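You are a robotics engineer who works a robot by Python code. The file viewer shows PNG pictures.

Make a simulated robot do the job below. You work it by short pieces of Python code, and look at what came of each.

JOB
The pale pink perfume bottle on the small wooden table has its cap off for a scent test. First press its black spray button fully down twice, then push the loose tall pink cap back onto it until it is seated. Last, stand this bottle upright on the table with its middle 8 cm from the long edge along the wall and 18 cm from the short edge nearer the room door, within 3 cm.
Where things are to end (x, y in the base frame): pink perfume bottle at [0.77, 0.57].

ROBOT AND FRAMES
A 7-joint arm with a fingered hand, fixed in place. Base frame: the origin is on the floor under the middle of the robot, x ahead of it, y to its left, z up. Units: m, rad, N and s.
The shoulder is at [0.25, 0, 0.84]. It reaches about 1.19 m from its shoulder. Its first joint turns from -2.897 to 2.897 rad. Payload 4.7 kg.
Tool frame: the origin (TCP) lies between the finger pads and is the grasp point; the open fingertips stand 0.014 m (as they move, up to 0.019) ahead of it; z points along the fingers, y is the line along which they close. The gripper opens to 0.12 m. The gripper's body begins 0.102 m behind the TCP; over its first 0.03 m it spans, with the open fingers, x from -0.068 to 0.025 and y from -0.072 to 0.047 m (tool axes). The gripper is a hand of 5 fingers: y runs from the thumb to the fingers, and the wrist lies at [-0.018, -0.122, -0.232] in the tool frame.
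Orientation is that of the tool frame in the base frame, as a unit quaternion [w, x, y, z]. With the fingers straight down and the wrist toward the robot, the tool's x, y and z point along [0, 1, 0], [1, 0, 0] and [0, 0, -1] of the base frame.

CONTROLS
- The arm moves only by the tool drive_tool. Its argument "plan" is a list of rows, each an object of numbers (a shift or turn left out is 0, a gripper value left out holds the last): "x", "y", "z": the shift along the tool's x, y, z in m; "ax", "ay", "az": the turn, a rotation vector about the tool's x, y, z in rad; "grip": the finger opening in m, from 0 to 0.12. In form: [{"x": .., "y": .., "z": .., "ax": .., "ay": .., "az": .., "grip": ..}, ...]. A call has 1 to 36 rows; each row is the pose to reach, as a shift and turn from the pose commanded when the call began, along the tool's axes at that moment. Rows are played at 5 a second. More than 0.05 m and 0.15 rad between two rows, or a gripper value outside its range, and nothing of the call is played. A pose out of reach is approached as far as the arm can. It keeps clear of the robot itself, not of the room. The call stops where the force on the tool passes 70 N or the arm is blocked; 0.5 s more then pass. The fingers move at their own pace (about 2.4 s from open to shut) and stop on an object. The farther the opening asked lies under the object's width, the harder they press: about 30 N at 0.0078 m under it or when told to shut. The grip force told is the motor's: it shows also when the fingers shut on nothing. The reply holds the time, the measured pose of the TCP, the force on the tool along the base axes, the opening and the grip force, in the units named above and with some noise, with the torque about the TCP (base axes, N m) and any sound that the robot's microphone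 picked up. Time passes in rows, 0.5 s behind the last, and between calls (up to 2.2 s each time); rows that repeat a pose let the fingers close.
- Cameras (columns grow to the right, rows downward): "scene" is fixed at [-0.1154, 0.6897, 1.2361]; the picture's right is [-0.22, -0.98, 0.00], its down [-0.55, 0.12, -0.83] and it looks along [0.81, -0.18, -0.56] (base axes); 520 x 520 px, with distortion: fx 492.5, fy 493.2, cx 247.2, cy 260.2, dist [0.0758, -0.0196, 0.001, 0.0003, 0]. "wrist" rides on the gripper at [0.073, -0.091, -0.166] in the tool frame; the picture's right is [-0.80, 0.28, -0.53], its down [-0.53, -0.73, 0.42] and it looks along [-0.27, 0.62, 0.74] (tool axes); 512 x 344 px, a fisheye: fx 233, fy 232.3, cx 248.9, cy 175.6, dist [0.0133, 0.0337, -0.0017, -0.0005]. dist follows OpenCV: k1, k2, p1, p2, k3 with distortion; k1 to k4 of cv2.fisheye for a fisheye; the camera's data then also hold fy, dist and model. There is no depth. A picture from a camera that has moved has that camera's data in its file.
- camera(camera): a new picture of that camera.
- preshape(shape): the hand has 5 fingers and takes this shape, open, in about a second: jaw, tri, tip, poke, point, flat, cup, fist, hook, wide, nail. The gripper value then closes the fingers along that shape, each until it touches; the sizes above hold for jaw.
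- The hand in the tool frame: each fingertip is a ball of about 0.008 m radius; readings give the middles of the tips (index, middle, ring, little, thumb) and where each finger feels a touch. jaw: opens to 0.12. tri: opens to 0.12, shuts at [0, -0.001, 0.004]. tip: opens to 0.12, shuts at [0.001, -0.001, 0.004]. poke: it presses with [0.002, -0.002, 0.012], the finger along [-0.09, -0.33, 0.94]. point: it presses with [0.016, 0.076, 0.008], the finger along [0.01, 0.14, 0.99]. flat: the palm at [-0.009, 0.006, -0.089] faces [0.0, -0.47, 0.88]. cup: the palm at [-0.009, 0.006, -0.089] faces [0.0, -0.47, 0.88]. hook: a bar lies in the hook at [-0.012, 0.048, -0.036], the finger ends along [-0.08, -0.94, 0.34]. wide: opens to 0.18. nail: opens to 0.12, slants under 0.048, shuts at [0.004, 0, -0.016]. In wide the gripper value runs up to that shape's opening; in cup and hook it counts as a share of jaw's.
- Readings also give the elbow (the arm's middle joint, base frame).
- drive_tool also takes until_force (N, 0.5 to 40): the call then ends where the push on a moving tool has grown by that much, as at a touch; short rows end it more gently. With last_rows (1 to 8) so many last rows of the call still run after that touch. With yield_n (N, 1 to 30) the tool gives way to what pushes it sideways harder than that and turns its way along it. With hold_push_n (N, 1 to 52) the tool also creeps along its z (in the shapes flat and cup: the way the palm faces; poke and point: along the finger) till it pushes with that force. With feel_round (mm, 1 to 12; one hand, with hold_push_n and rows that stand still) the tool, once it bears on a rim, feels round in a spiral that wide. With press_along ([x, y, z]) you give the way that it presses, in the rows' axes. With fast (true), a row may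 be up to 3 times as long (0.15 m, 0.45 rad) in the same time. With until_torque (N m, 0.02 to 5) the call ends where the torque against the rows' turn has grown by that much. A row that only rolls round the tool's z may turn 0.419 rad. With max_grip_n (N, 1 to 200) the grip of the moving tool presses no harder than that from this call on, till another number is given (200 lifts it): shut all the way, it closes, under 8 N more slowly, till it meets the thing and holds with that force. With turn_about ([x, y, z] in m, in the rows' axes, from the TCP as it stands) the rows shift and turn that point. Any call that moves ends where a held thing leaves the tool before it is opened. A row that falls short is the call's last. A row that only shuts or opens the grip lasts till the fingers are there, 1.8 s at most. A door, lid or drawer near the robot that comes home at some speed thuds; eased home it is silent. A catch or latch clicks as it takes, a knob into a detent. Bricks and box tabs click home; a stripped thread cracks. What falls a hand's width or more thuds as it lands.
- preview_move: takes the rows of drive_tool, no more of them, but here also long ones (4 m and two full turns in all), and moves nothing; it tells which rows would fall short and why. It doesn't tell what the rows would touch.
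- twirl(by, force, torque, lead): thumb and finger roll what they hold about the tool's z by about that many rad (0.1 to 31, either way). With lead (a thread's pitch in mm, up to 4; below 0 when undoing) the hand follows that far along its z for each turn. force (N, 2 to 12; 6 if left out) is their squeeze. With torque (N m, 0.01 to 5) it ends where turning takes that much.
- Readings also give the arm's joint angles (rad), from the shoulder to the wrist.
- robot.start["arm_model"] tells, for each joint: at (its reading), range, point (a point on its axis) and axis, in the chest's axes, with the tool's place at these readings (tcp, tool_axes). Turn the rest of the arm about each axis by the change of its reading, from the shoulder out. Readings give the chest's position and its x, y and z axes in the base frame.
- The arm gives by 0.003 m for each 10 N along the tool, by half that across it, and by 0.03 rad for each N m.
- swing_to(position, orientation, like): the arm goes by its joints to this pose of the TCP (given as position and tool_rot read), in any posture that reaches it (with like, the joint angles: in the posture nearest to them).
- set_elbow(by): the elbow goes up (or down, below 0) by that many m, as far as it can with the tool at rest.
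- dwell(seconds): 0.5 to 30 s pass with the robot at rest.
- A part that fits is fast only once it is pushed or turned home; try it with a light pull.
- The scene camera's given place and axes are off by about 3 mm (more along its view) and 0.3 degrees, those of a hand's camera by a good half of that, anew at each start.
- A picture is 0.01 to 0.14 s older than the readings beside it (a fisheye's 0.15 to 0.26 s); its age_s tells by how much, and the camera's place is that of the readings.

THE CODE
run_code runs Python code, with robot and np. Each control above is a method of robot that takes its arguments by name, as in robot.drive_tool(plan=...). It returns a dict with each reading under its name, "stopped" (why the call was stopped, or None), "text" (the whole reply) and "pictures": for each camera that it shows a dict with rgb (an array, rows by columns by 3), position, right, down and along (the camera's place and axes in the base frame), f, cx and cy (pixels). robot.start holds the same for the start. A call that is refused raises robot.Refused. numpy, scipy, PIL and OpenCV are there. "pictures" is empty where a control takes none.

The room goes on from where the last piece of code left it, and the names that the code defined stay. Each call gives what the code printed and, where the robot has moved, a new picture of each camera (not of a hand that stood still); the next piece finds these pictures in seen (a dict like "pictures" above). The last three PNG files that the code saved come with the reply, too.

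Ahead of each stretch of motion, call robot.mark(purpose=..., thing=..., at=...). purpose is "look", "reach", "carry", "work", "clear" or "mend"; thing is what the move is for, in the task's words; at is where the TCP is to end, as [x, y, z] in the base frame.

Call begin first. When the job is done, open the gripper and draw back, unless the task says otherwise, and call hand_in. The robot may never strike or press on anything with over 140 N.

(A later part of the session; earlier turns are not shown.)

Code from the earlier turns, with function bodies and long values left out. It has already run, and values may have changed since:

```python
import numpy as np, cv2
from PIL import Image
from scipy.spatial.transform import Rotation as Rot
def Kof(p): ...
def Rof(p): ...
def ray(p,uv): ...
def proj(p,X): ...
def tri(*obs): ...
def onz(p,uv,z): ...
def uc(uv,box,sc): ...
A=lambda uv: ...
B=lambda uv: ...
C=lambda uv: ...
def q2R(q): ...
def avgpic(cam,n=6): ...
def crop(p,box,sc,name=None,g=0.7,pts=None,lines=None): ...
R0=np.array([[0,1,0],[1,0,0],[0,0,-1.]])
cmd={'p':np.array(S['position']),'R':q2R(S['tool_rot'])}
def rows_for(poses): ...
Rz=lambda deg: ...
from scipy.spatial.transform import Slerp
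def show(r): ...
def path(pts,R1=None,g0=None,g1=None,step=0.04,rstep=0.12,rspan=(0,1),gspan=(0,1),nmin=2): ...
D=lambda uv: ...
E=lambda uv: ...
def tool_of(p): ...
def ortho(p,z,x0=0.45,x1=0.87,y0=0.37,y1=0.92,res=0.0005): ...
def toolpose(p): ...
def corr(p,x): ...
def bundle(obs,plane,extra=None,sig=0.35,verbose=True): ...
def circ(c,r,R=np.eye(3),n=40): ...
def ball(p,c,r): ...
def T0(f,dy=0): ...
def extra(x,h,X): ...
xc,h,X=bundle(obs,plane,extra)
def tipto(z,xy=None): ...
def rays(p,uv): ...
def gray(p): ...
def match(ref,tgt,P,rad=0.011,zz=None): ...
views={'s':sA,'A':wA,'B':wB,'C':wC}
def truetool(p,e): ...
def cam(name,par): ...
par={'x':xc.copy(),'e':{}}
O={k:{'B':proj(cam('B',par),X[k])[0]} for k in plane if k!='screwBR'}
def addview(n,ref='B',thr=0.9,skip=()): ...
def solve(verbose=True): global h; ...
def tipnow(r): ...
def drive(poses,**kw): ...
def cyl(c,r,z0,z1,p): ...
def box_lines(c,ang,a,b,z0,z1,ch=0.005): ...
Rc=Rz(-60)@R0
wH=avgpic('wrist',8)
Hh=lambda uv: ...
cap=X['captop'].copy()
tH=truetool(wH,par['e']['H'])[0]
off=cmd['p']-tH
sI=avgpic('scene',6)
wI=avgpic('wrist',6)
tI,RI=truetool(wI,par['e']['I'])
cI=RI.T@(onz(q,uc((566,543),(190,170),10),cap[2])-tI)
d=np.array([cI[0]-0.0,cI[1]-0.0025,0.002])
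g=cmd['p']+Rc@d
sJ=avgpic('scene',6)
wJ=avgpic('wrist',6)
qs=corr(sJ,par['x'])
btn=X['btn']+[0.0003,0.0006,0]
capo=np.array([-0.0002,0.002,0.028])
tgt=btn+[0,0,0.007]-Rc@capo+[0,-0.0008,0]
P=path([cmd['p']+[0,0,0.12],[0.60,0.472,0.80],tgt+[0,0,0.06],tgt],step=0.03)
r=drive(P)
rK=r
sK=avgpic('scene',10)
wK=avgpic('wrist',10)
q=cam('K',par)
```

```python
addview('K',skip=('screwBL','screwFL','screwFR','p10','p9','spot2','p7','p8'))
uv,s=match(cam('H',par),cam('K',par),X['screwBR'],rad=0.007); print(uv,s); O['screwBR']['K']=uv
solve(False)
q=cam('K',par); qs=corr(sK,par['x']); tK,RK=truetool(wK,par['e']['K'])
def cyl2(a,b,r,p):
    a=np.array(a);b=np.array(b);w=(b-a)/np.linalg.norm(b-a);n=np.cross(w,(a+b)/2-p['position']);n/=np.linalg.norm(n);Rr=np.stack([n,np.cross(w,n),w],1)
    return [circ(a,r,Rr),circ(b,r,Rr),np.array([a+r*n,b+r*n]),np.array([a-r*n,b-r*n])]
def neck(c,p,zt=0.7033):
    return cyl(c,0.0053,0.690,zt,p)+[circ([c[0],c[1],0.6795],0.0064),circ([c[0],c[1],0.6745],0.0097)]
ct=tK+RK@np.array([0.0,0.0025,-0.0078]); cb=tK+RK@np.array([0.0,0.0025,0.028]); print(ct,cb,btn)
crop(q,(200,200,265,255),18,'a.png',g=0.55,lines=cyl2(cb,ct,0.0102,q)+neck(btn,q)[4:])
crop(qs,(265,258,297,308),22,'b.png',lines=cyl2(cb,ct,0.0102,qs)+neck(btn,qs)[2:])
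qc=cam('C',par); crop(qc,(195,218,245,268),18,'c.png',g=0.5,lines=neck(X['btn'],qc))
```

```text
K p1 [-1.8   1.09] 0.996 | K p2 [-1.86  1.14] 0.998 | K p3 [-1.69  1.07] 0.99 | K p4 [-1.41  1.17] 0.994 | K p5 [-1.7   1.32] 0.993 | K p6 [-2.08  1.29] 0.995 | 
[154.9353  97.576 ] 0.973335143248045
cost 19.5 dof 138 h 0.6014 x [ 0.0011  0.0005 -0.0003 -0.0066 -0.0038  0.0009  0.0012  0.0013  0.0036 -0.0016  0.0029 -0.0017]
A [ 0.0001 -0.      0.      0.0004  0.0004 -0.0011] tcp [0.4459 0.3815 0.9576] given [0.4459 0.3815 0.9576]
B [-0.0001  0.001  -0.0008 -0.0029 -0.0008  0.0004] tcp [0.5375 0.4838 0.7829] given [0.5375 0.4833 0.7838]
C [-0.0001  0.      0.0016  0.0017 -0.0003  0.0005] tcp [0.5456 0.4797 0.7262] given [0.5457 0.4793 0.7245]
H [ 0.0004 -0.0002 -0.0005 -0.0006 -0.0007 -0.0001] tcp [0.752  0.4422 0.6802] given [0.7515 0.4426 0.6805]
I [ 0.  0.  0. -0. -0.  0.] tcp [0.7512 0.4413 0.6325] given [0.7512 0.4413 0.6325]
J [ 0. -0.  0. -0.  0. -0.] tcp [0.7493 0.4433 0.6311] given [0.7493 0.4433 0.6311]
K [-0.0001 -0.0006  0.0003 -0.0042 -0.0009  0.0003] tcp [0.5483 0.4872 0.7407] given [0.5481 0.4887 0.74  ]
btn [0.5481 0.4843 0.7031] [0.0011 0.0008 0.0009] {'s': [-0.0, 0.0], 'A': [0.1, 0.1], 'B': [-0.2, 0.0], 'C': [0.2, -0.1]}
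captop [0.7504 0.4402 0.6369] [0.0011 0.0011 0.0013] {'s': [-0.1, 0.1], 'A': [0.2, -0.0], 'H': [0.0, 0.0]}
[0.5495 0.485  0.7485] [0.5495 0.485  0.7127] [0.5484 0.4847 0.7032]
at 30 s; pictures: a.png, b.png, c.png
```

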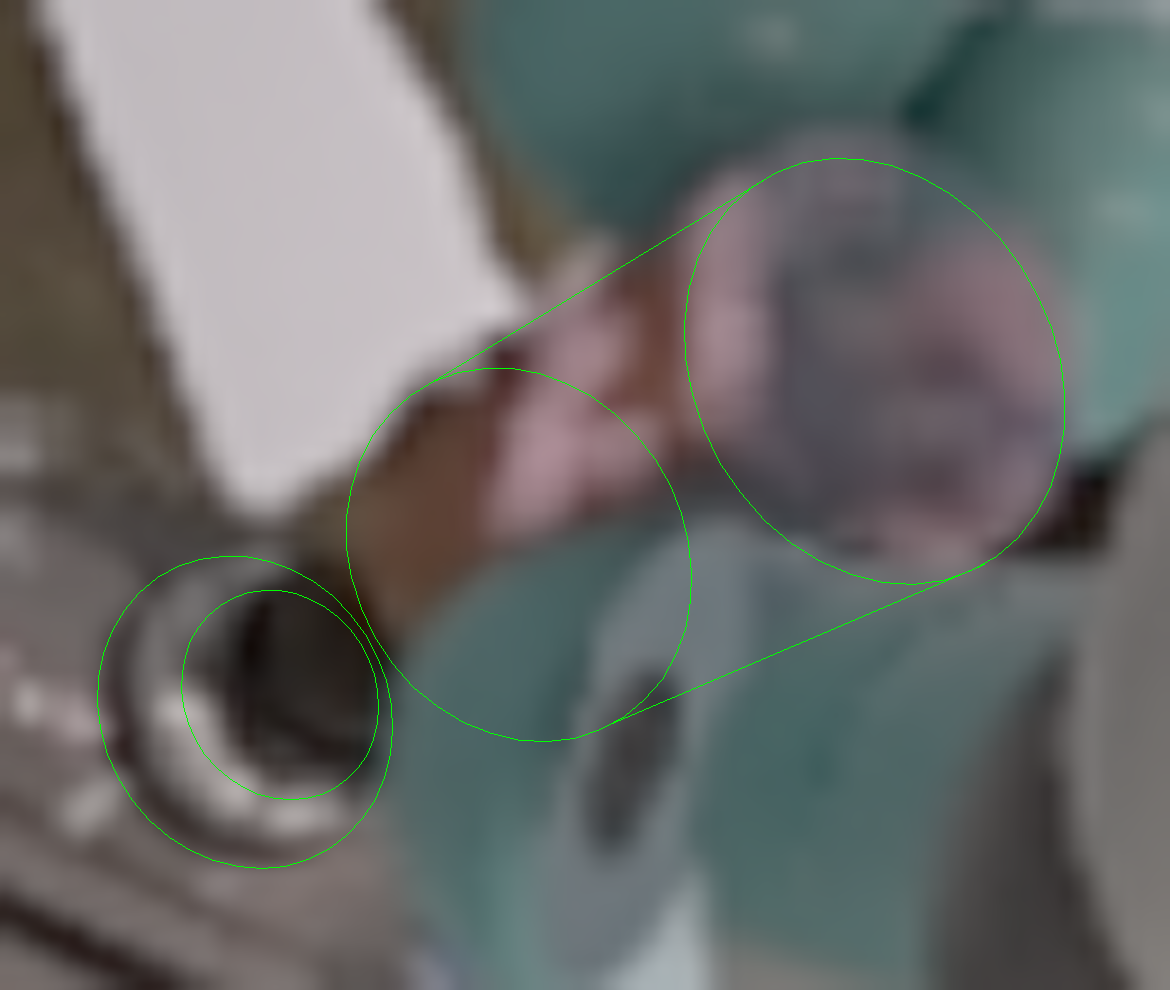

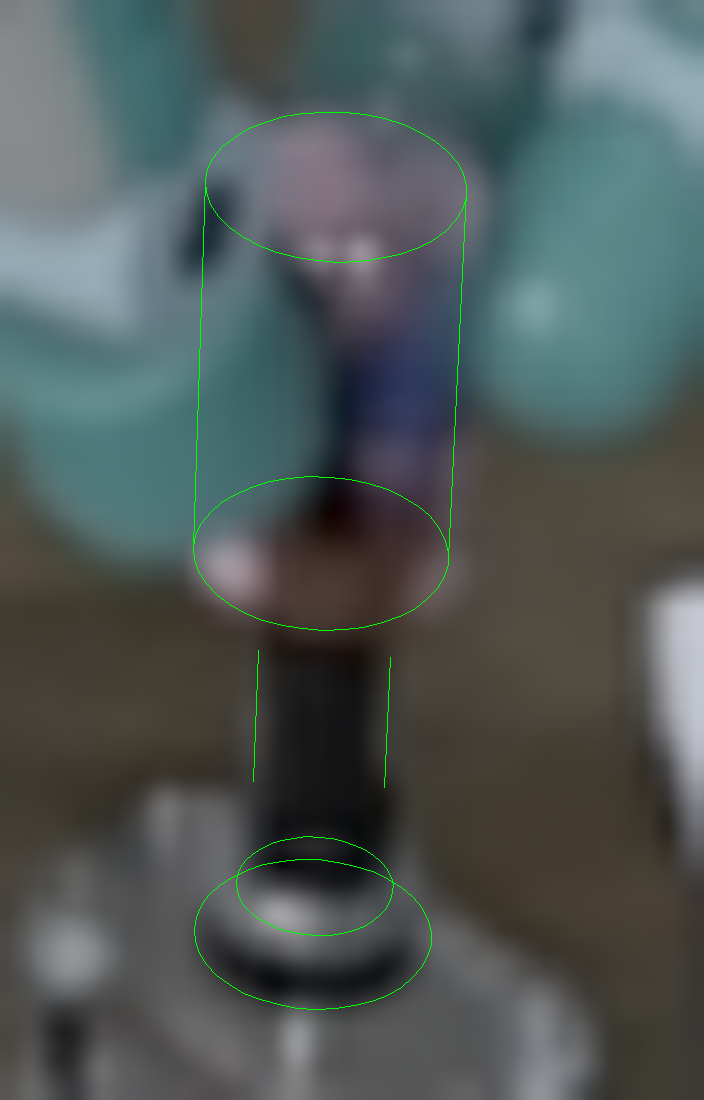

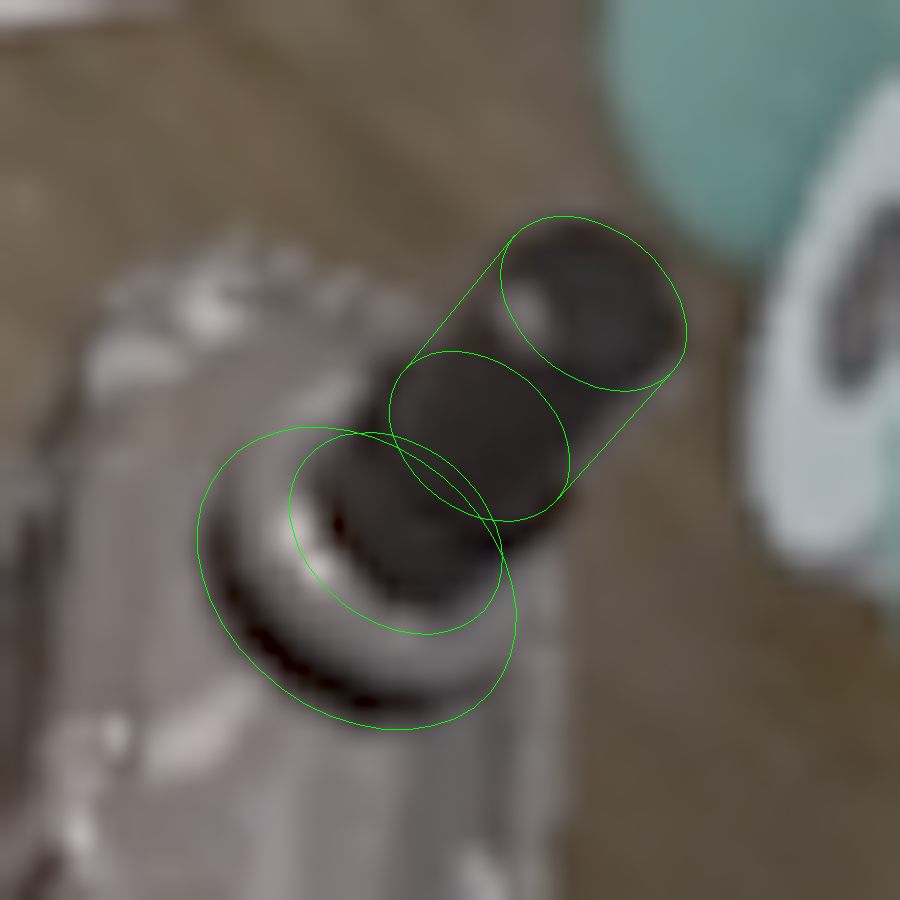

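```python
print(RK[:,2],q2R(rK['tool_rot'])[:,2])
up=-RK[:,2]+0.75*np.array([1.15,-0.77,0])/36; up/=np.linalg.norm(up); print('cap axis',up)
rv=np.cross(up,[0,0,1.]); Rfix=Rot.from_rotvec(rv).as_matrix(); print(np.degrees(np.linalg.norm(rv)))
capo=np.array([0.0,0.0022,0.0285])
b0=cmd['p']+cmd['R']@capo; Rcap=Rfix@cmd['R']; b1=b0+[-0.0011,0.0002,0]
def capat(dz): return (b1-[0,0,dz]-Rcap@capo,Rcap)
robot.mark(purpose='carry',thing='loose tall pink cap',at=[float(x) for x in capat(0.032)[0]])
r=drive([capat(d) for d in (0.003,0.008,0.013,0.018,0.022,0.025,0.027,0.029,0.031,0.033,0.035,0.037,0.039)],until_force=3); rL=r
sL=avgpic('scene',8); wL=avgpic('wrist',8)
crop(wL,(190,190,270,270),13,'a.png',g=0.55)
crop(sL,(250,255,310,345),12,'b.png')
```

```text
[-0.0002 -0.0004 -1.    ] [ 0.0004  0.0063 -1.    ]
cap axis [ 0.0242 -0.0157  0.9996]
1.650166812602114
time: 33.2
position: [0.5465, 0.4874, 0.7088]
tool_rot: [0.009, 0.966, 0.258, 0.009]
contact_force: [-0.6, -0.2, 1.5]
ft_torque: [0.03, -0.02, -0.01]
finger_gap: 0.0149
finger_force: 13.9
fingertips: [[0.0098, 0.0153, 0.0035], [-0.0104, 0.0148, 0.0041], [-0.03, -0.0052, -0.0782], [-0.0444, -0.0061, -0.0839], [0.0006, -0.0149, 0.0033]]
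touch: [[0.0057, 0.0113, 0.0047], [-0.0059, 0.0105, 0.0046], -, -, [0.0002, -0.0076, 0.003]]
joint angles: [-1.222, 0.314, 0.508, 1.511, -0.524, 1.309, 2.545]
joints allow a turn about the tool's z of: [0.698, -4.538]
stopped in row 11: the force on the tool changed by as much as was asked; the commanded pose now lies on the row's line, as far along as the tool got
at 33 s; pictures: scene, wrist, a.png, b.png
```

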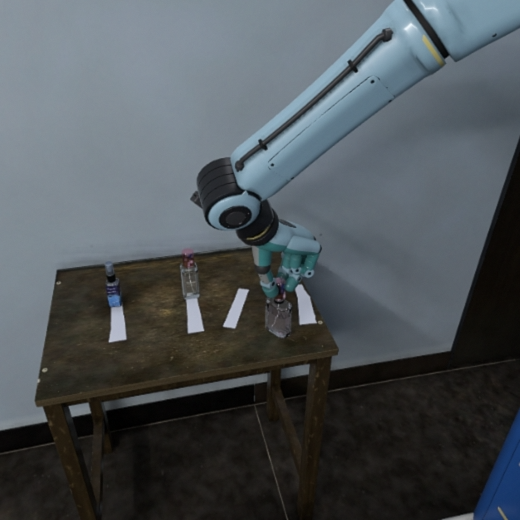

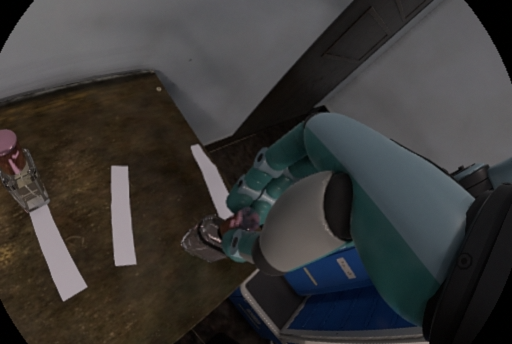

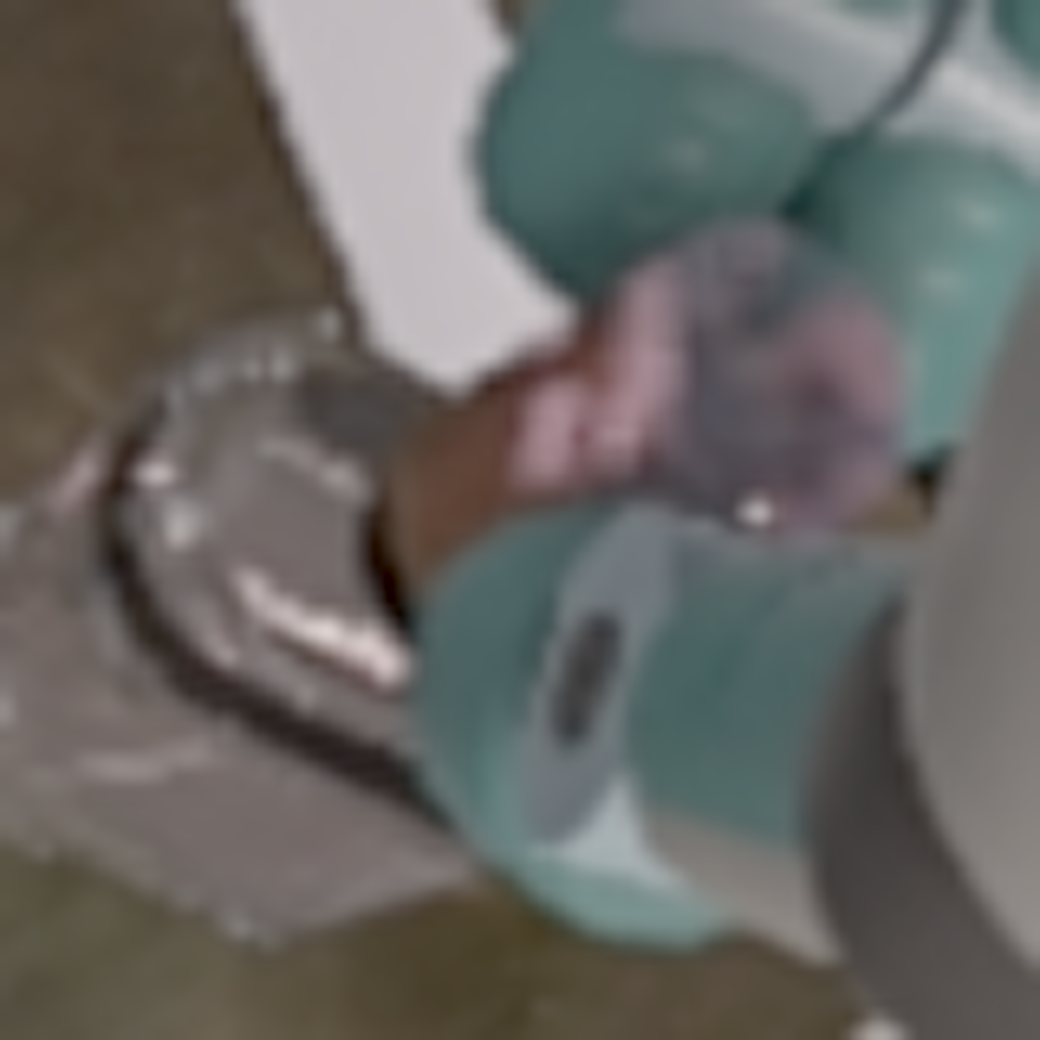

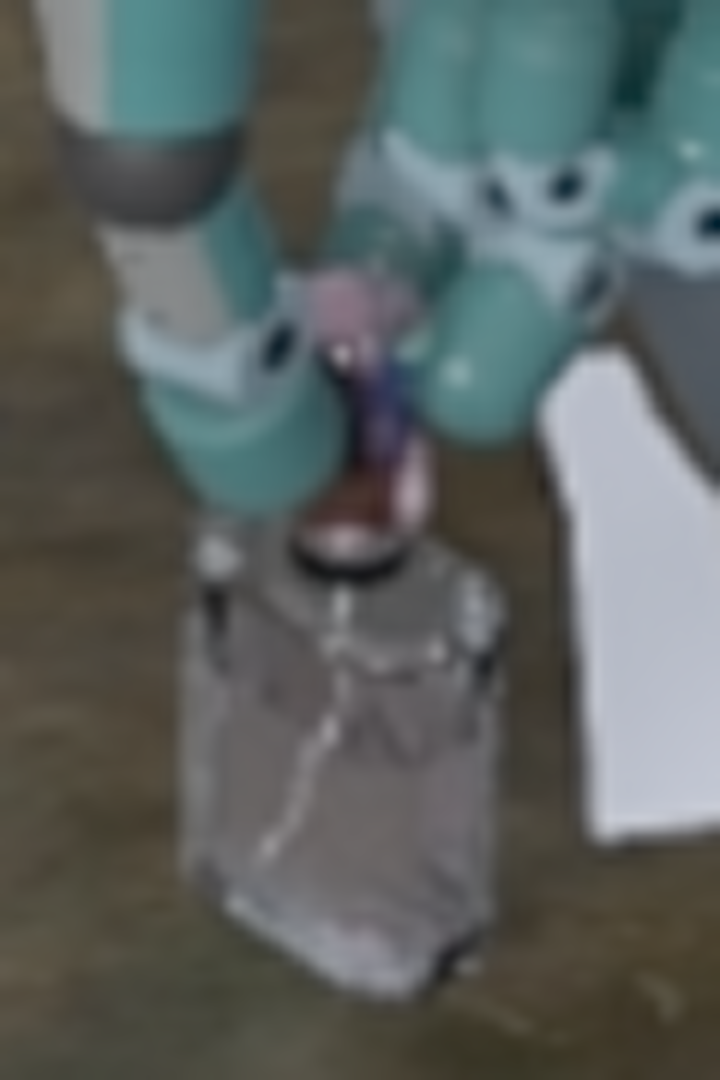

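```python
views['L']=wL; par['e']['L']=par['e']['K'].copy()
addview('L',ref='K',skip=())
solve(False)
q=cam('L',par); qs=corr(sL,par['x']); tL,RL=truetool(wL,par['e']['L'])
ct=tL+RL@np.array([0.0006,0.0034,-0.0078]); cb=tL+RL@np.array([0.0,0.0024,0.0285]); bb=np.array([0.548,0.4846,0.7033]); print(ct,cb)
Image.fromarray(np.hstack([crop(sK,(262,275,298,345),14),crop(sL,(262,275,298,345),14),crop(qs,(262,275,298,345),14,lines=cyl2(cb,ct,0.0105,qs)+neck(bb,qs)[5:])])).save('a.png')
crop(q,(205,200,265,255),18,'b.png',g=0.55,lines=cyl2(cb,ct,0.0105,q)+neck(bb,q)[5:])
```

```text
L p1 [ 1.38 -1.07] 0.999 | L p2 [ 1.29 -1.16] 0.999 | L p3 [ 1.33 -0.88] 0.999 | L p4 [ 1.42 -1.14] 1.0 | L p5 [ 1.14 -1.14] 1.0 | L p6 [ 1.18 -1.09] 1.0 | L screwBR [ 1.33 -0.73] 0.993 | 
cost 20.8 dof 152 h 0.6015 x [ 0.001   0.0005 -0.0002 -0.0066 -0.0037  0.0011  0.0012  0.0014  0.0037 -0.0014  0.003  -0.0016]
A [ 0.0001 -0.      0.      0.0006  0.0006 -0.0014] tcp [0.4459 0.3815 0.9576] given [0.4459 0.3815 0.9576]
B [-0.0002  0.001  -0.0007 -0.0029 -0.0006  0.0002] tcp [0.5375 0.4838 0.783 ] given [0.5375 0.4833 0.7838]
C [-0.0001  0.      0.0016  0.0018 -0.0001  0.0003] tcp [0.5456 0.4797 0.7263] given [0.5457 0.4793 0.7245]
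H [ 0.0004 -0.0002 -0.0004 -0.0007 -0.0007 -0.0005] tcp [0.752  0.4422 0.6802] given [0.7515 0.4426 0.6805]
I [ 0.  0.  0. -0.  0.  0.] tcp [0.7512 0.4413 0.6325] given [0.7512 0.4413 0.6325]
J [ 0.  0. -0.  0.  0.  0.] tcp [0.7493 0.4433 0.6311] given [0.7493 0.4433 0.6311]
K [-0.     -0.0006  0.0003 -0.0039 -0.0009 -0.0001] tcp [0.5483 0.4872 0.7407] given [0.5481 0.4887 0.74  ]
L [-0.     -0.     -0.0002 -0.0008 -0.0002  0.0016] tcp [0.5472 0.4882 0.7102] given [0.547  0.4883 0.7103]
btn [0.5482 0.4843 0.7031] [0.0011 0.0008 0.0008] {'s': [-0.0, 0.0], 'A': [0.1, 0.1], 'B': [-0.2, 0.0], 'C': [0.2, -0.1]}
captop [0.7504 0.4401 0.6369] [0.0011 0.001  0.0012] {'s': [-0.1, 0.1], 'A': [0.2, -0.0], 'H': [0.0, 0.0]}
[0.5492 0.4857 0.7181] [0.549  0.4857 0.6818]
at 33 s; pictures: a.png, b.png
```

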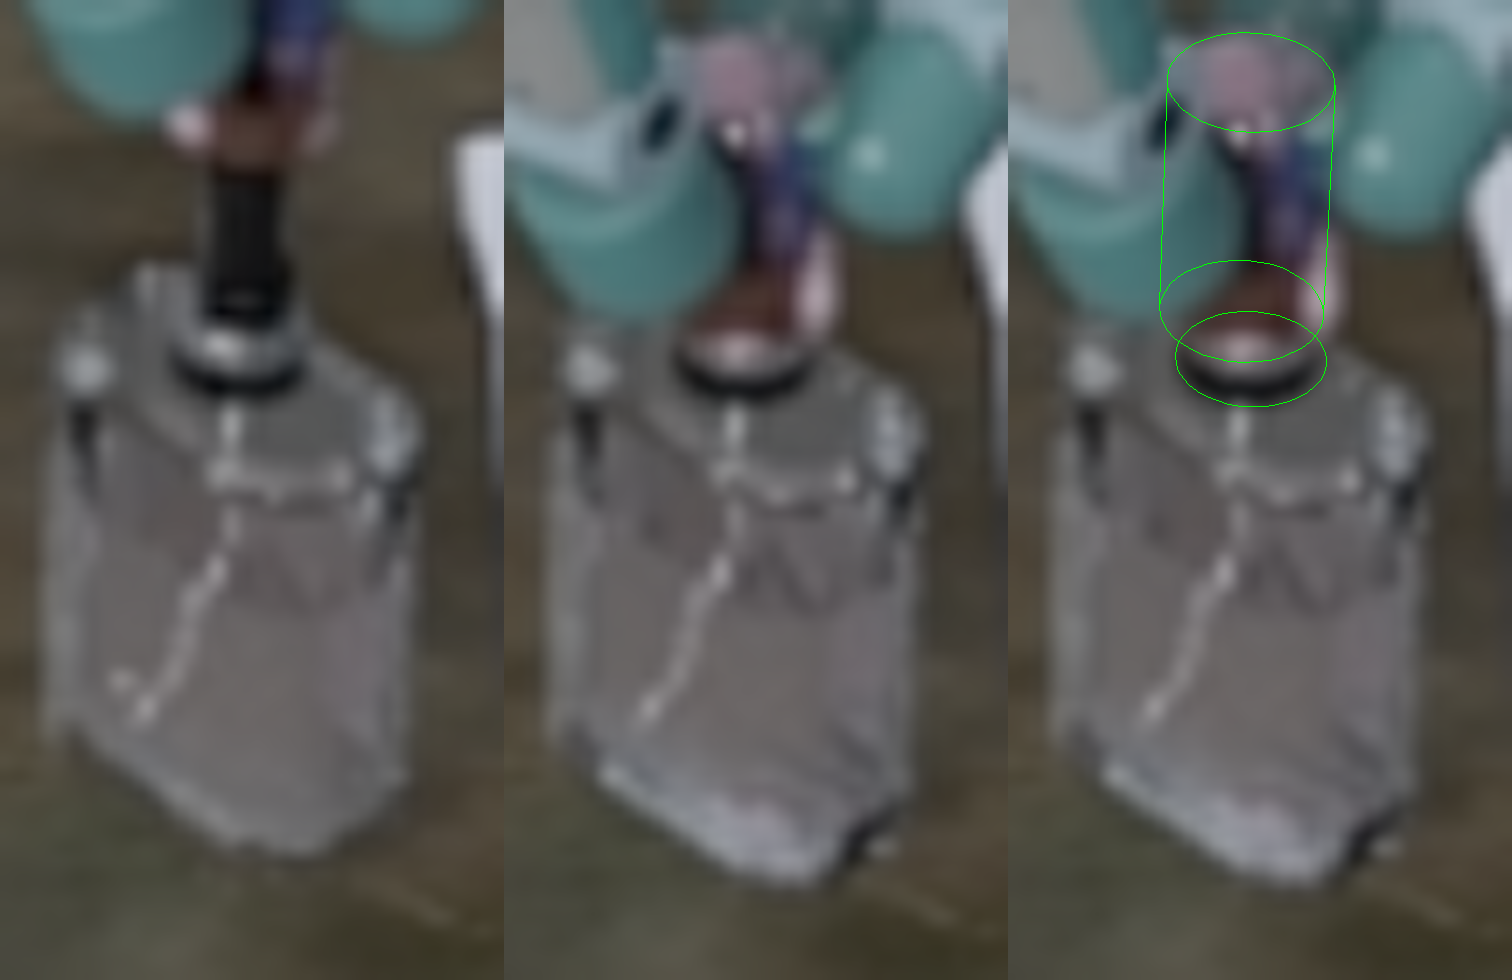

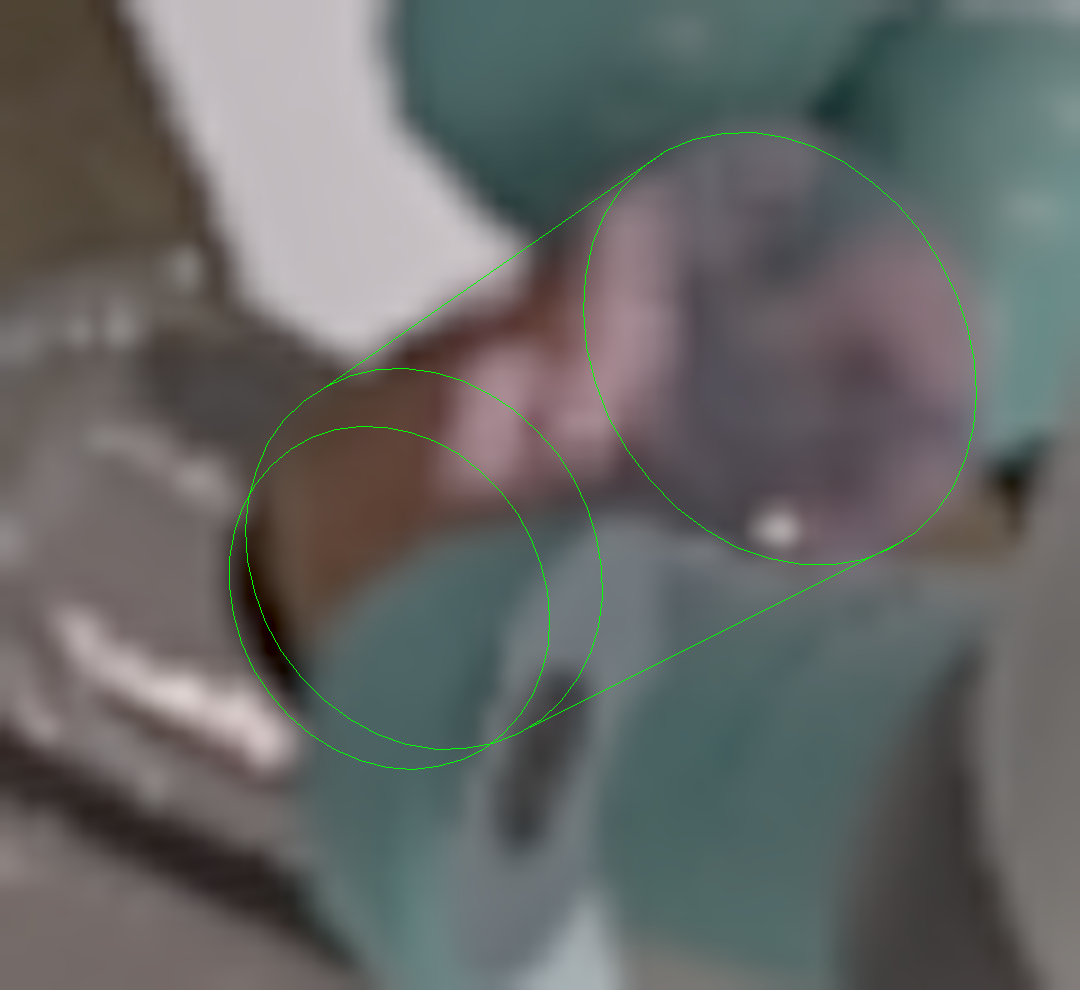

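```python
sL=avgpic('scene',16); wL2=avgpic('wrist',16)
def grid(a,sc,n=5):
    a=a.copy()
    for i in range(0,a.shape[1],sc*n): a[::6,i]=(0,255,0)
    for i in range(0,a.shape[0],sc*n): a[i,::6]=(0,255,0)
    return a
Image.fromarray(np.hstack([grid(crop(w,(212,202,262,242),15,g=0.5),15) for w in (wK,wL2)])).save('a.png')
Image.fromarray(np.hstack([grid(crop(sK,(268,260,293,295),26,g=0.6),26),grid(crop(sL,(268,273,293,308),26,g=0.6),26)])).save('b.png')
for y in range(294,304): print(y,np.round(sL['rgb'][y,270:290,0]-sL['rgb'][y,270:290,1]).astype(int))
for y in range(294,304): print(y,np.round(sL['rgb'][y,270:290,1]).astype(int))
```

```text
294 [-41 -40 -39 -37 -35 -30 -22 -11   0   7  11  13  14  15  14  11   7   6   5   5]
295 [-39 -39 -37 -35 -30 -23 -12  -1   8  12  14  15  17  18  15  10   7   6   6   5]
296 [-33 -33 -31 -27 -21 -11  -1   8  12  15  16  16  18  18  14  10   7   6   5   6]
297 [-22 -23 -21 -16  -8   0   8  13  16  16  16  16  16  15  13   8   6   5   6   6]
298 [-11 -11  -9  -6   0   7  11  15  17  17  16  14  12  11   9   6   5   5   6   6]
299 [-3 -3 -3 -1  2  6 10 13 15 15 13 10  7  6  5  4  4  5  6  6]
300 [-1 -1  0  0  2  3  5  8  9  9  7  4  2  2  2  2  2  3  4  5]
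301 [-1 -1  0  0  0  1  2  2  4  4  2  1  0  0  0  0  1  2  2  3]
302 [ 0  0  0  0  0  0  0  0  0  0  0  0 -1  0  0  0  0  0  1  1]
303 [ 1  1  1  1  1  0  0 -1 -1 -1  0  0  0  0  0  0 -1 -1 -1 -1]
294 [85 83 81 78 74 70 61 45 24 14 16 20 27 66 99 66 32 30 32 32]
295 [ 85  84  81  78  73  66  51  34  24  22  23  23  33  83 116  76  34  30  32  32]
296 [ 83  82  79  74  66  52  36  27  27  27  27  23  36  94 122  77  35  30  32  32]
297 [ 72  71  70  64  50  36  28  25  27  25  22  19  32  81 101  63  31  30  32  32]
298 [57 54 60 59 44 34 32 35 42 39 28 21 32 62 72 42 27 28 31 33]
299 [53 51 57 54 39 46 56 73 97 88 63 41 43 48 51 38 30 28 30 33]
300 [ 52  52  56  50  26  39  57  77 103  85  66  56  53  35  39  51  48  34  27  28]
301 [61 53 56 51 25 14 28 50 62 57 48 37 23 23 43 52 61 55 40 32]
302 [55 53 56 55 38 17  8 13 15 16 13 10 12 31 52 58 68 54 56 55]
303 [47 50 60 62 54 40 30 22 32 19 15 25 36 49 54 55 56 54 74 88]
at 33 s; pictures: a.png, b.png
```

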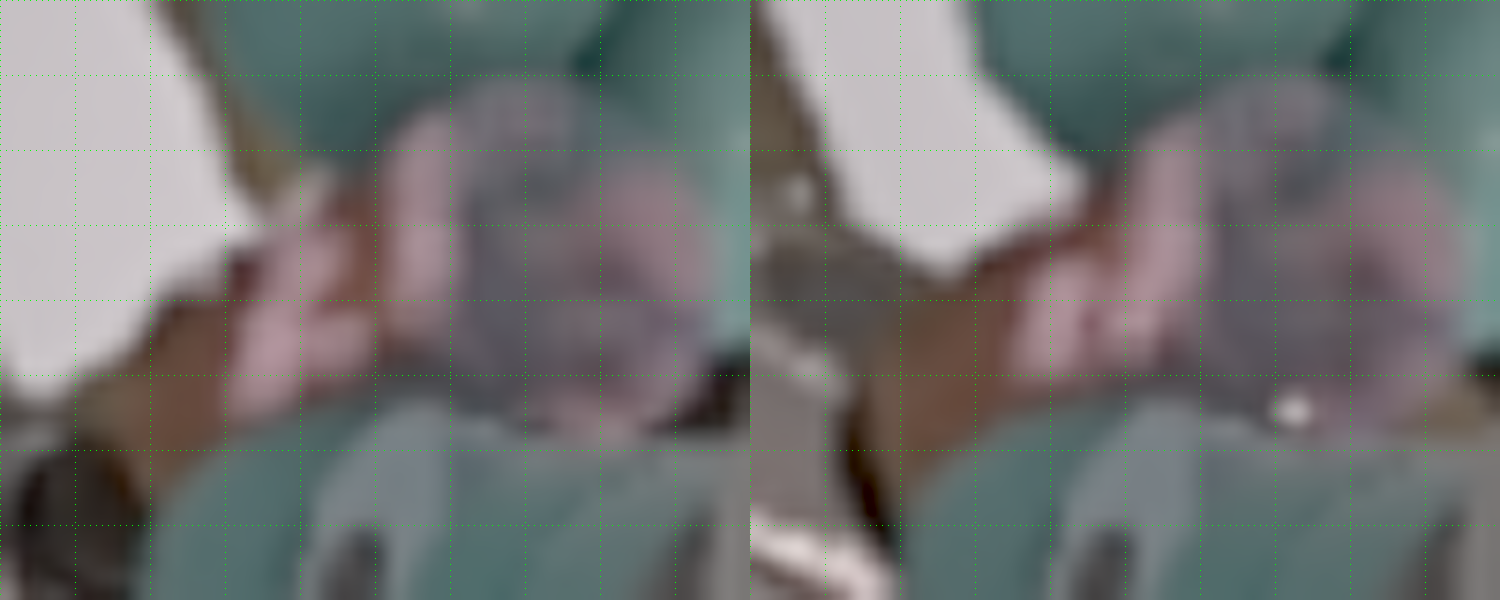

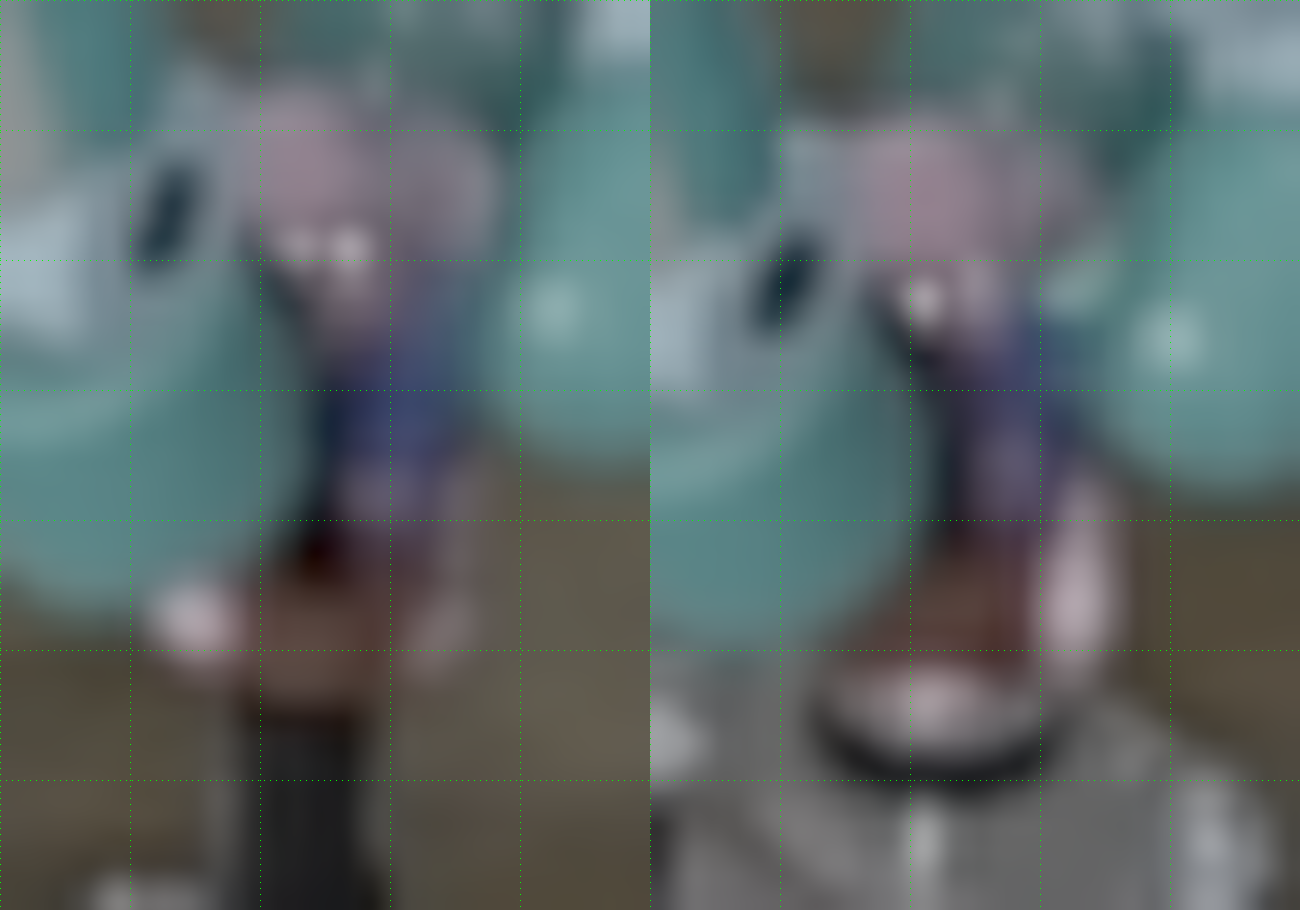

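```python
pc=cmd['p'].copy()+[0.0002,0.0008,0]; print(pc)
robot.mark(purpose='work',thing='loose tall pink cap',at=[float(x) for x in pc-[0,0,0.009]])
r=drive([(pc-[0,0,d],Rcap) for d in (0.0,0.0015,0.003,0.0045,0.006,0.0075,0.009,0.0105,0.012,0.0135,0.015)],until_force=14); rM=r
sM=avgpic('scene',8); wM=avgpic('wrist',8)
crop(wM,(190,190,270,270),13,'a.png',g=0.55)
crop(sM,(250,255,310,345),12,'b.png')
```

```text
[0.546  0.4872 0.7088]
time: 35.9
position: [0.5465, 0.4881, 0.6979]
tool_rot: [0.01, 0.966, 0.258, 0.011]
contact_force: [-1.7, -1.2, 9.7]
ft_torque: [-0.07, -0.03, 0.0]
finger_gap: 0.0148
finger_force: 14.1
fingertips: [[0.0098, 0.0153, 0.0035], [-0.0095, 0.0138, 0.0037], [-0.03, -0.0052, -0.0782], [-0.0444, -0.0061, -0.0839], [0.0006, -0.0149, 0.0033]]
touch: [[0.0065, 0.0101, 0.0037], [-0.0051, 0.0102, 0.0069], -, -, [0.0002, -0.009, 0.0029]]
joint angles: [-1.222, 0.326, 0.517, 1.508, -0.527, 1.295, 2.557]
joints allow a turn about the tool's z of: [0.698, -4.538]
heard: snap
at 36 s; pictures: scene, wrist, a.png, b.png
```

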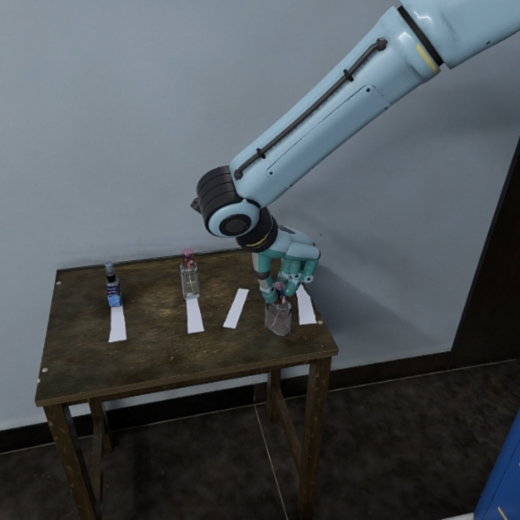

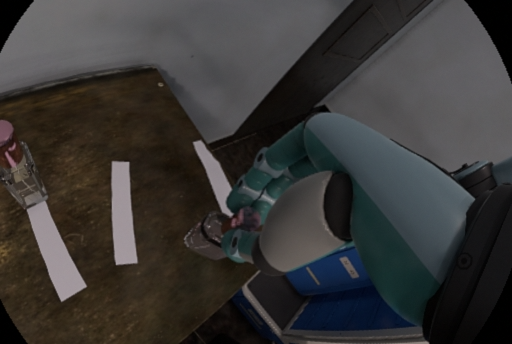

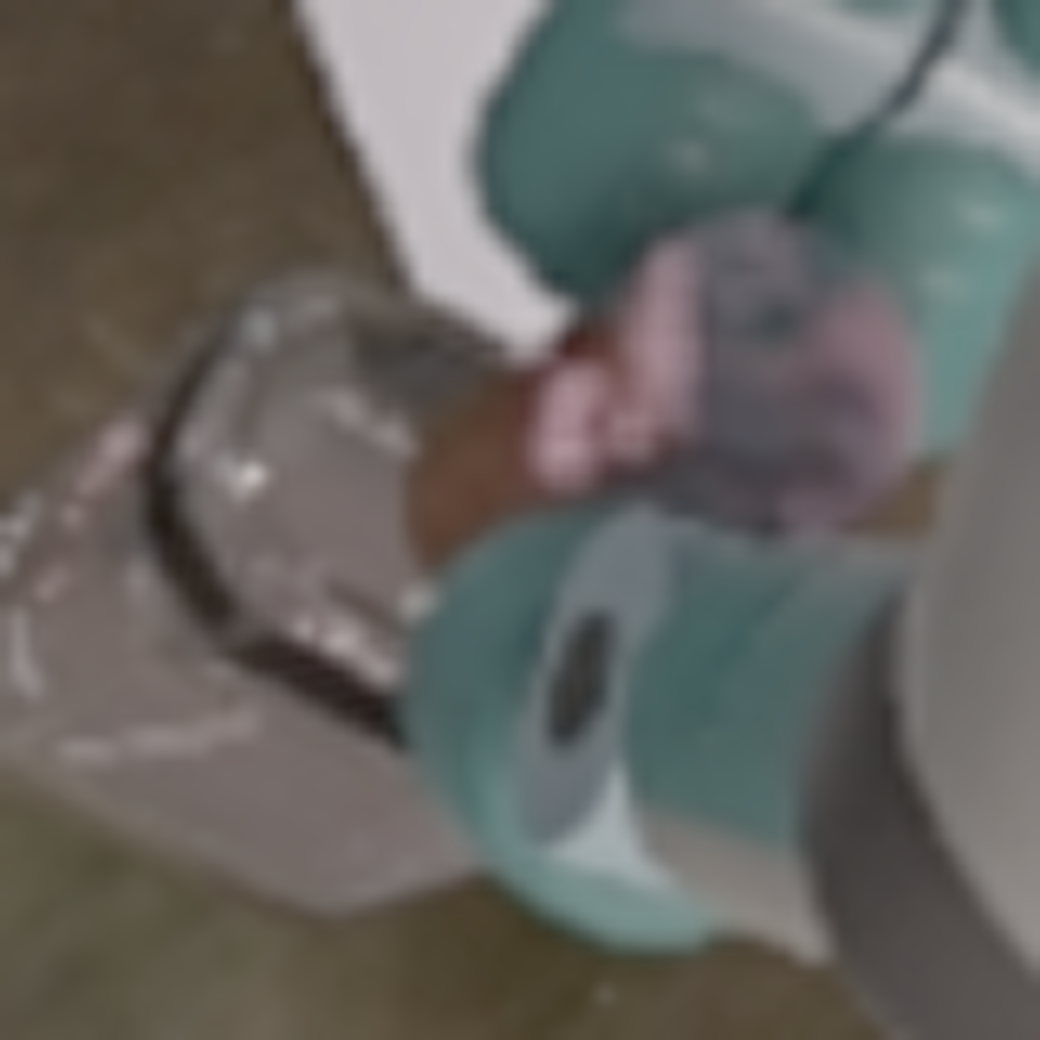

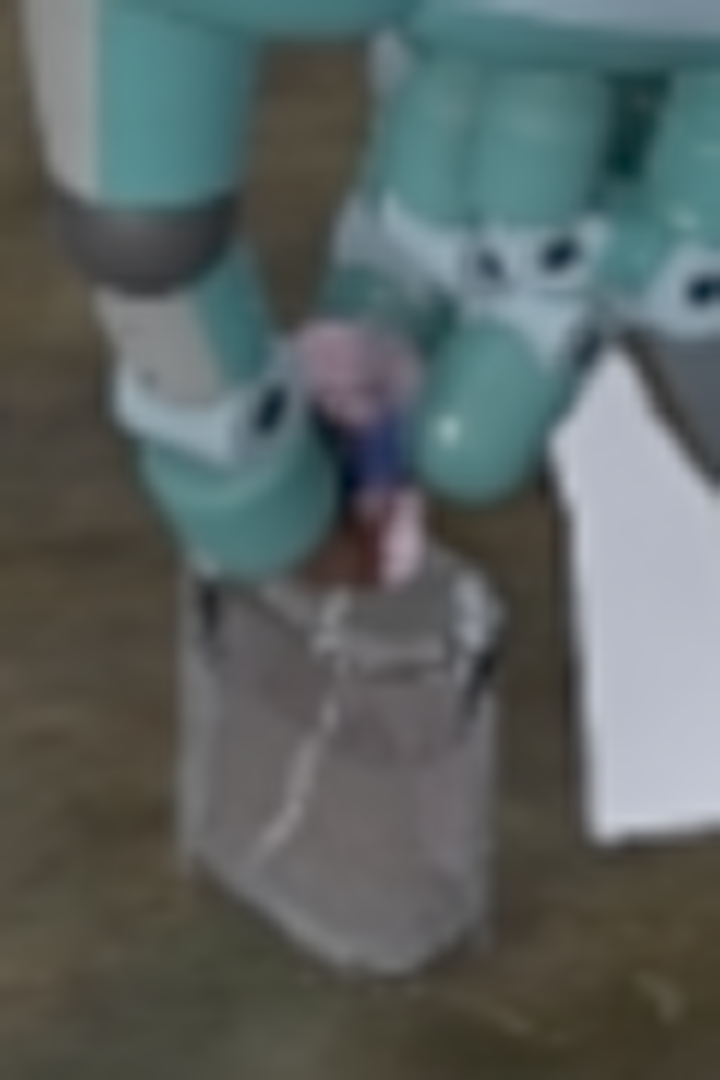

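```python
views['M']=wM; par['e']['M']=par['e']['L'].copy()
addview('M',ref='L'); solve(False)
qK=cam('K',par); qM=cam('M',par); qL=cam('L',par)
for q_,a,b,box,sc in ((qK,(175,655),(400,768),(175,180),10),(qL,(230,712),(410,792),(190,190),13),(qM,(260,660),(390,725),(190,190),13)):
    pa,pb=[onz(q_,uc(u,box,sc),0.667) for u in (a,b)]; d=pa-pb; print(pa,pb,np.degrees(np.arctan2(d[1],d[0])))
bb=np.array([0.5484,0.4850]); ims=[]
for q_,box,sc in ((qK,(170,210,235,275),10),(qM,(175,202,240,267),10),(cam('C',par),(172,222,252,302),8.125),(corr(sM,par['x']),(246,278,311,343),10)):
    ims.append(crop(q_,box,sc,g=0.6,lines=box_lines(bb,np.radians(29),0.0245,0.0135,h,0.669,ch=0.006)))
Image.fromarray(np.vstack([np.hstack(ims[:2]),np.hstack(ims[2:])])).save('a.png')
```

```text
M p1 [-0.06  1.37] 0.999 | M p2 [-0.17  1.38] 0.999 | M p3 [-0.08  1.05] 0.998 | M p4 [-0.15  1.11] 0.999 | M p5 [0.04 1.44] 1.0 | M p6 [0.02 1.4 ] 1.0 | M screwBR [-0.16  0.6 ] 0.994 | 
cost 22.0 dof 166 h 0.6015 x [ 0.0009  0.0004 -0.0005 -0.0067 -0.0037  0.0012  0.0011  0.0013  0.0037 -0.0015  0.0029 -0.0018]
A [ 0.      0.      0.0001  0.0008  0.0007 -0.0014] tcp [0.4458 0.3815 0.9576] given [0.4459 0.3815 0.9576]
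B [-0.0002  0.0011 -0.0007 -0.0026 -0.0004  0.0002] tcp [0.5374 0.4839 0.783 ] given [0.5375 0.4833 0.7838]
C [-0.0002  0.0001  0.0016  0.0021  0.      0.0003] tcp [0.5455 0.4798 0.7263] given [0.5457 0.4793 0.7245]
H [ 0.0002 -0.0001 -0.0004 -0.0004 -0.0003 -0.0008] tcp [0.7517 0.4423 0.6802] given [0.7515 0.4426 0.6805]
I [-0.  0. -0.  0. -0. -0.] tcp [0.7512 0.4413 0.6325] given [0.7512 0.4413 0.6325]
J [-0.  0. -0.  0.  0. -0.] tcp [0.7493 0.4433 0.6311] given [0.7493 0.4433 0.6311]
K [-0.0002 -0.0004  0.0004 -0.0037 -0.0007 -0.0003] tcp [0.5481 0.4874 0.7408] given [0.5481 0.4887 0.74  ]
L [-0.0002  0.0001 -0.0002 -0.0007 -0.      0.0014] tcp [0.547  0.4884 0.7102] given [0.547  0.4883 0.7103]
M [ 0.0007 -0.0005 -0.0002 -0.0011 -0.0011  0.0015] tcp [0.5467 0.4891 0.6993] given [0.5457 0.4897 0.6992]
btn [0.5481 0.4845 0.7031] [0.0011 0.0008 0.0008] {'s': [-0.0, 0.0], 'A': [0.1, 0.1], 'B': [-0.2, 0.0], 'C': [0.2, -0.1]}
captop [0.7502 0.4403 0.6369] [0.001  0.001  0.0012] {'s': [-0.1, 0.1], 'A': [0.2, -0.1], 'H': [0.0, 0.0]}
[0.5555 0.5065 0.667 ] [0.5313 0.492  0.667 ] 30.73888040719942
[0.549  0.5054 0.667 ] [0.5362 0.4969 0.667 ] 33.44469225476188
[0.5512 0.5069 0.667 ] [0.542  0.5014 0.667 ] 31.124474899300193
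at 36 s; pictures: a.png
```

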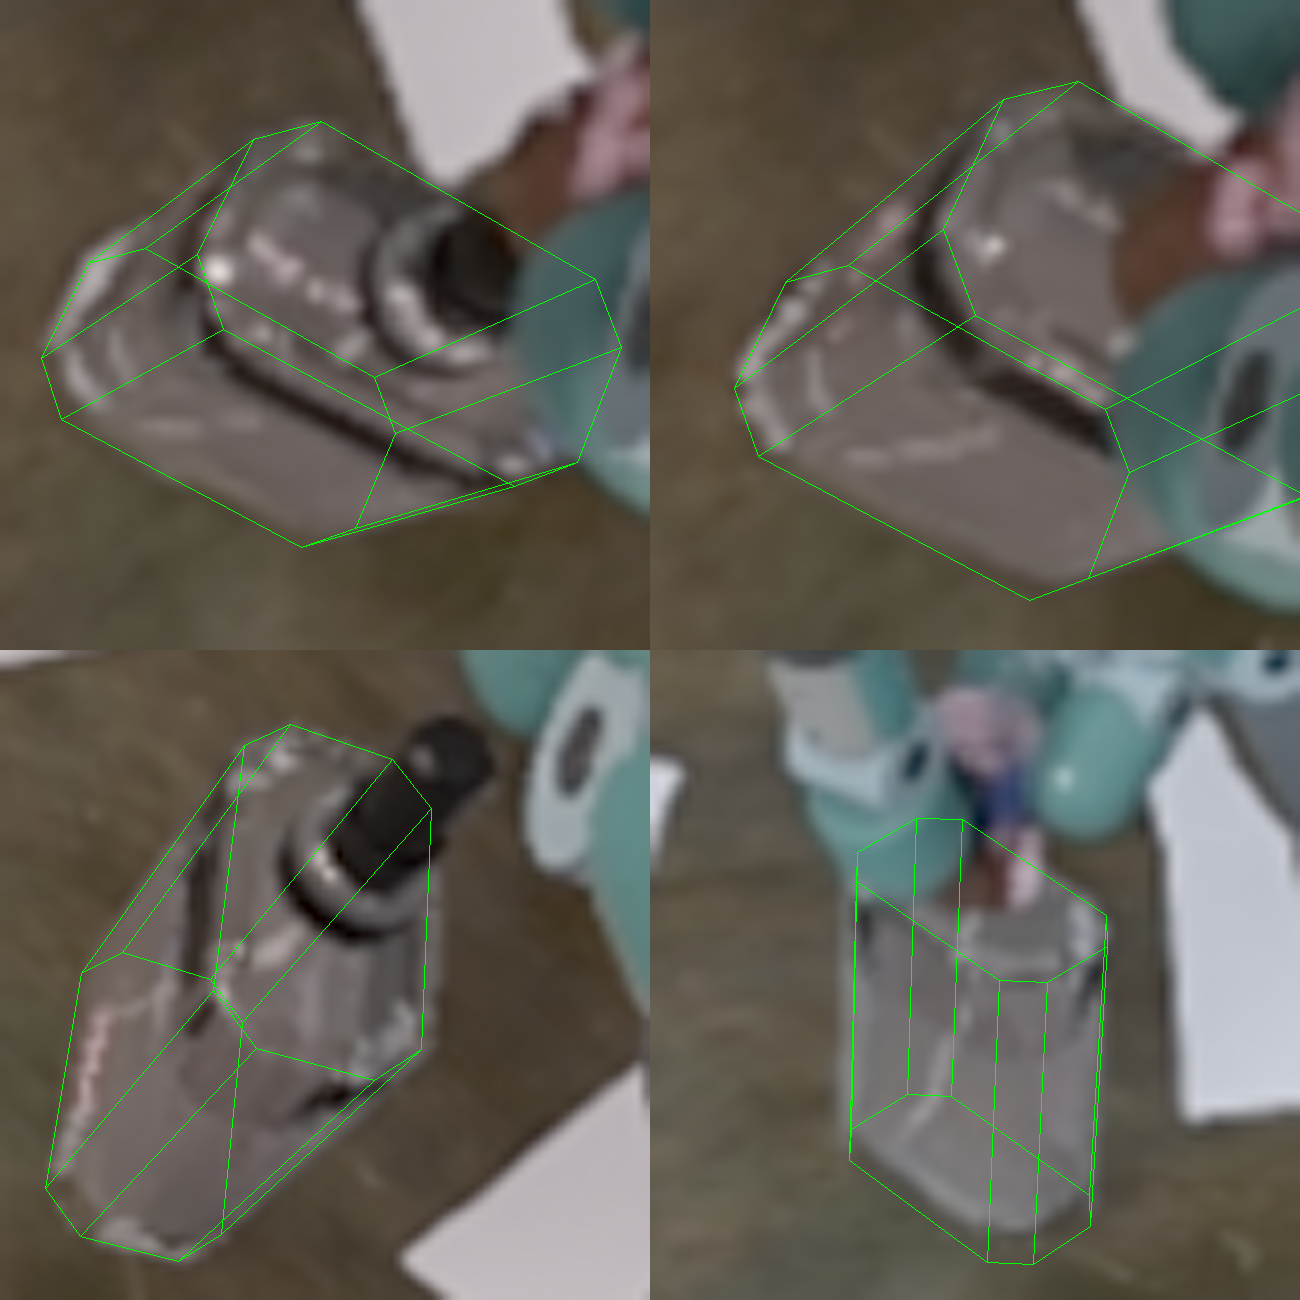

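```python
Rb=Rz(-59.5)@R0
g=np.array([0.5475,0.4843,0.651]); pc=cmd['p'].copy()
sl=Slerp([0,1],Rot.from_matrix([Rcap,Rb]))
P=[(pc+[0,0,0.004],Rcap,0.026),(pc+[0,0,0.0045],Rcap,0.036)]
for u,z,gp in ((0.3,0.698,0.046),(0.7,0.696,0.054),(1,0.690,0.054),(1,0.680,0.054),(1,0.668,0.054),(1,0.658,0.052),(1,0.653,0.048),(1,0.651,0.046)):
    P.append((np.array([*(pc[:2]*(1-u)+g[:2]*u),z]),sl(u).as_matrix(),gp))
robot.mark(purpose='reach',thing='pink perfume bottle',at=[float(x) for x in g])
r=drive(P); rN=r
sN=avgpic('scene',8); wN=avgpic('wrist',8)
crop(wN,(190,170,290,270),10,'a.png',g=0.55)
crop(sN,(245,255,315,345),12,'b.png')
```

```text
time: 39.3
position: [0.5479, 0.4851, 0.6512]
tool_rot: [0.001, 0.965, 0.261, -0.001]
contact_force: [-0.4, -0.2, 0.2]
ft_torque: [0.01, -0.04, 0.03]
finger_gap: 0.0452
finger_force: 0.1
fingertips: [[0.0102, 0.0303, 0.0043], [-0.0098, 0.0295, 0.0035], [-0.0303, -0.0095, -0.0668], [-0.0435, -0.0101, -0.0722], [0.0003, -0.0307, 0.0032]]
joint angles: [-1.21, 0.365, 0.555, 1.506, -0.524, 1.208, 2.564]
joints allow a turn about the tool's z of: [0.698, -4.538]
at 39 s; pictures: scene, wrist, a.png, b.png
```

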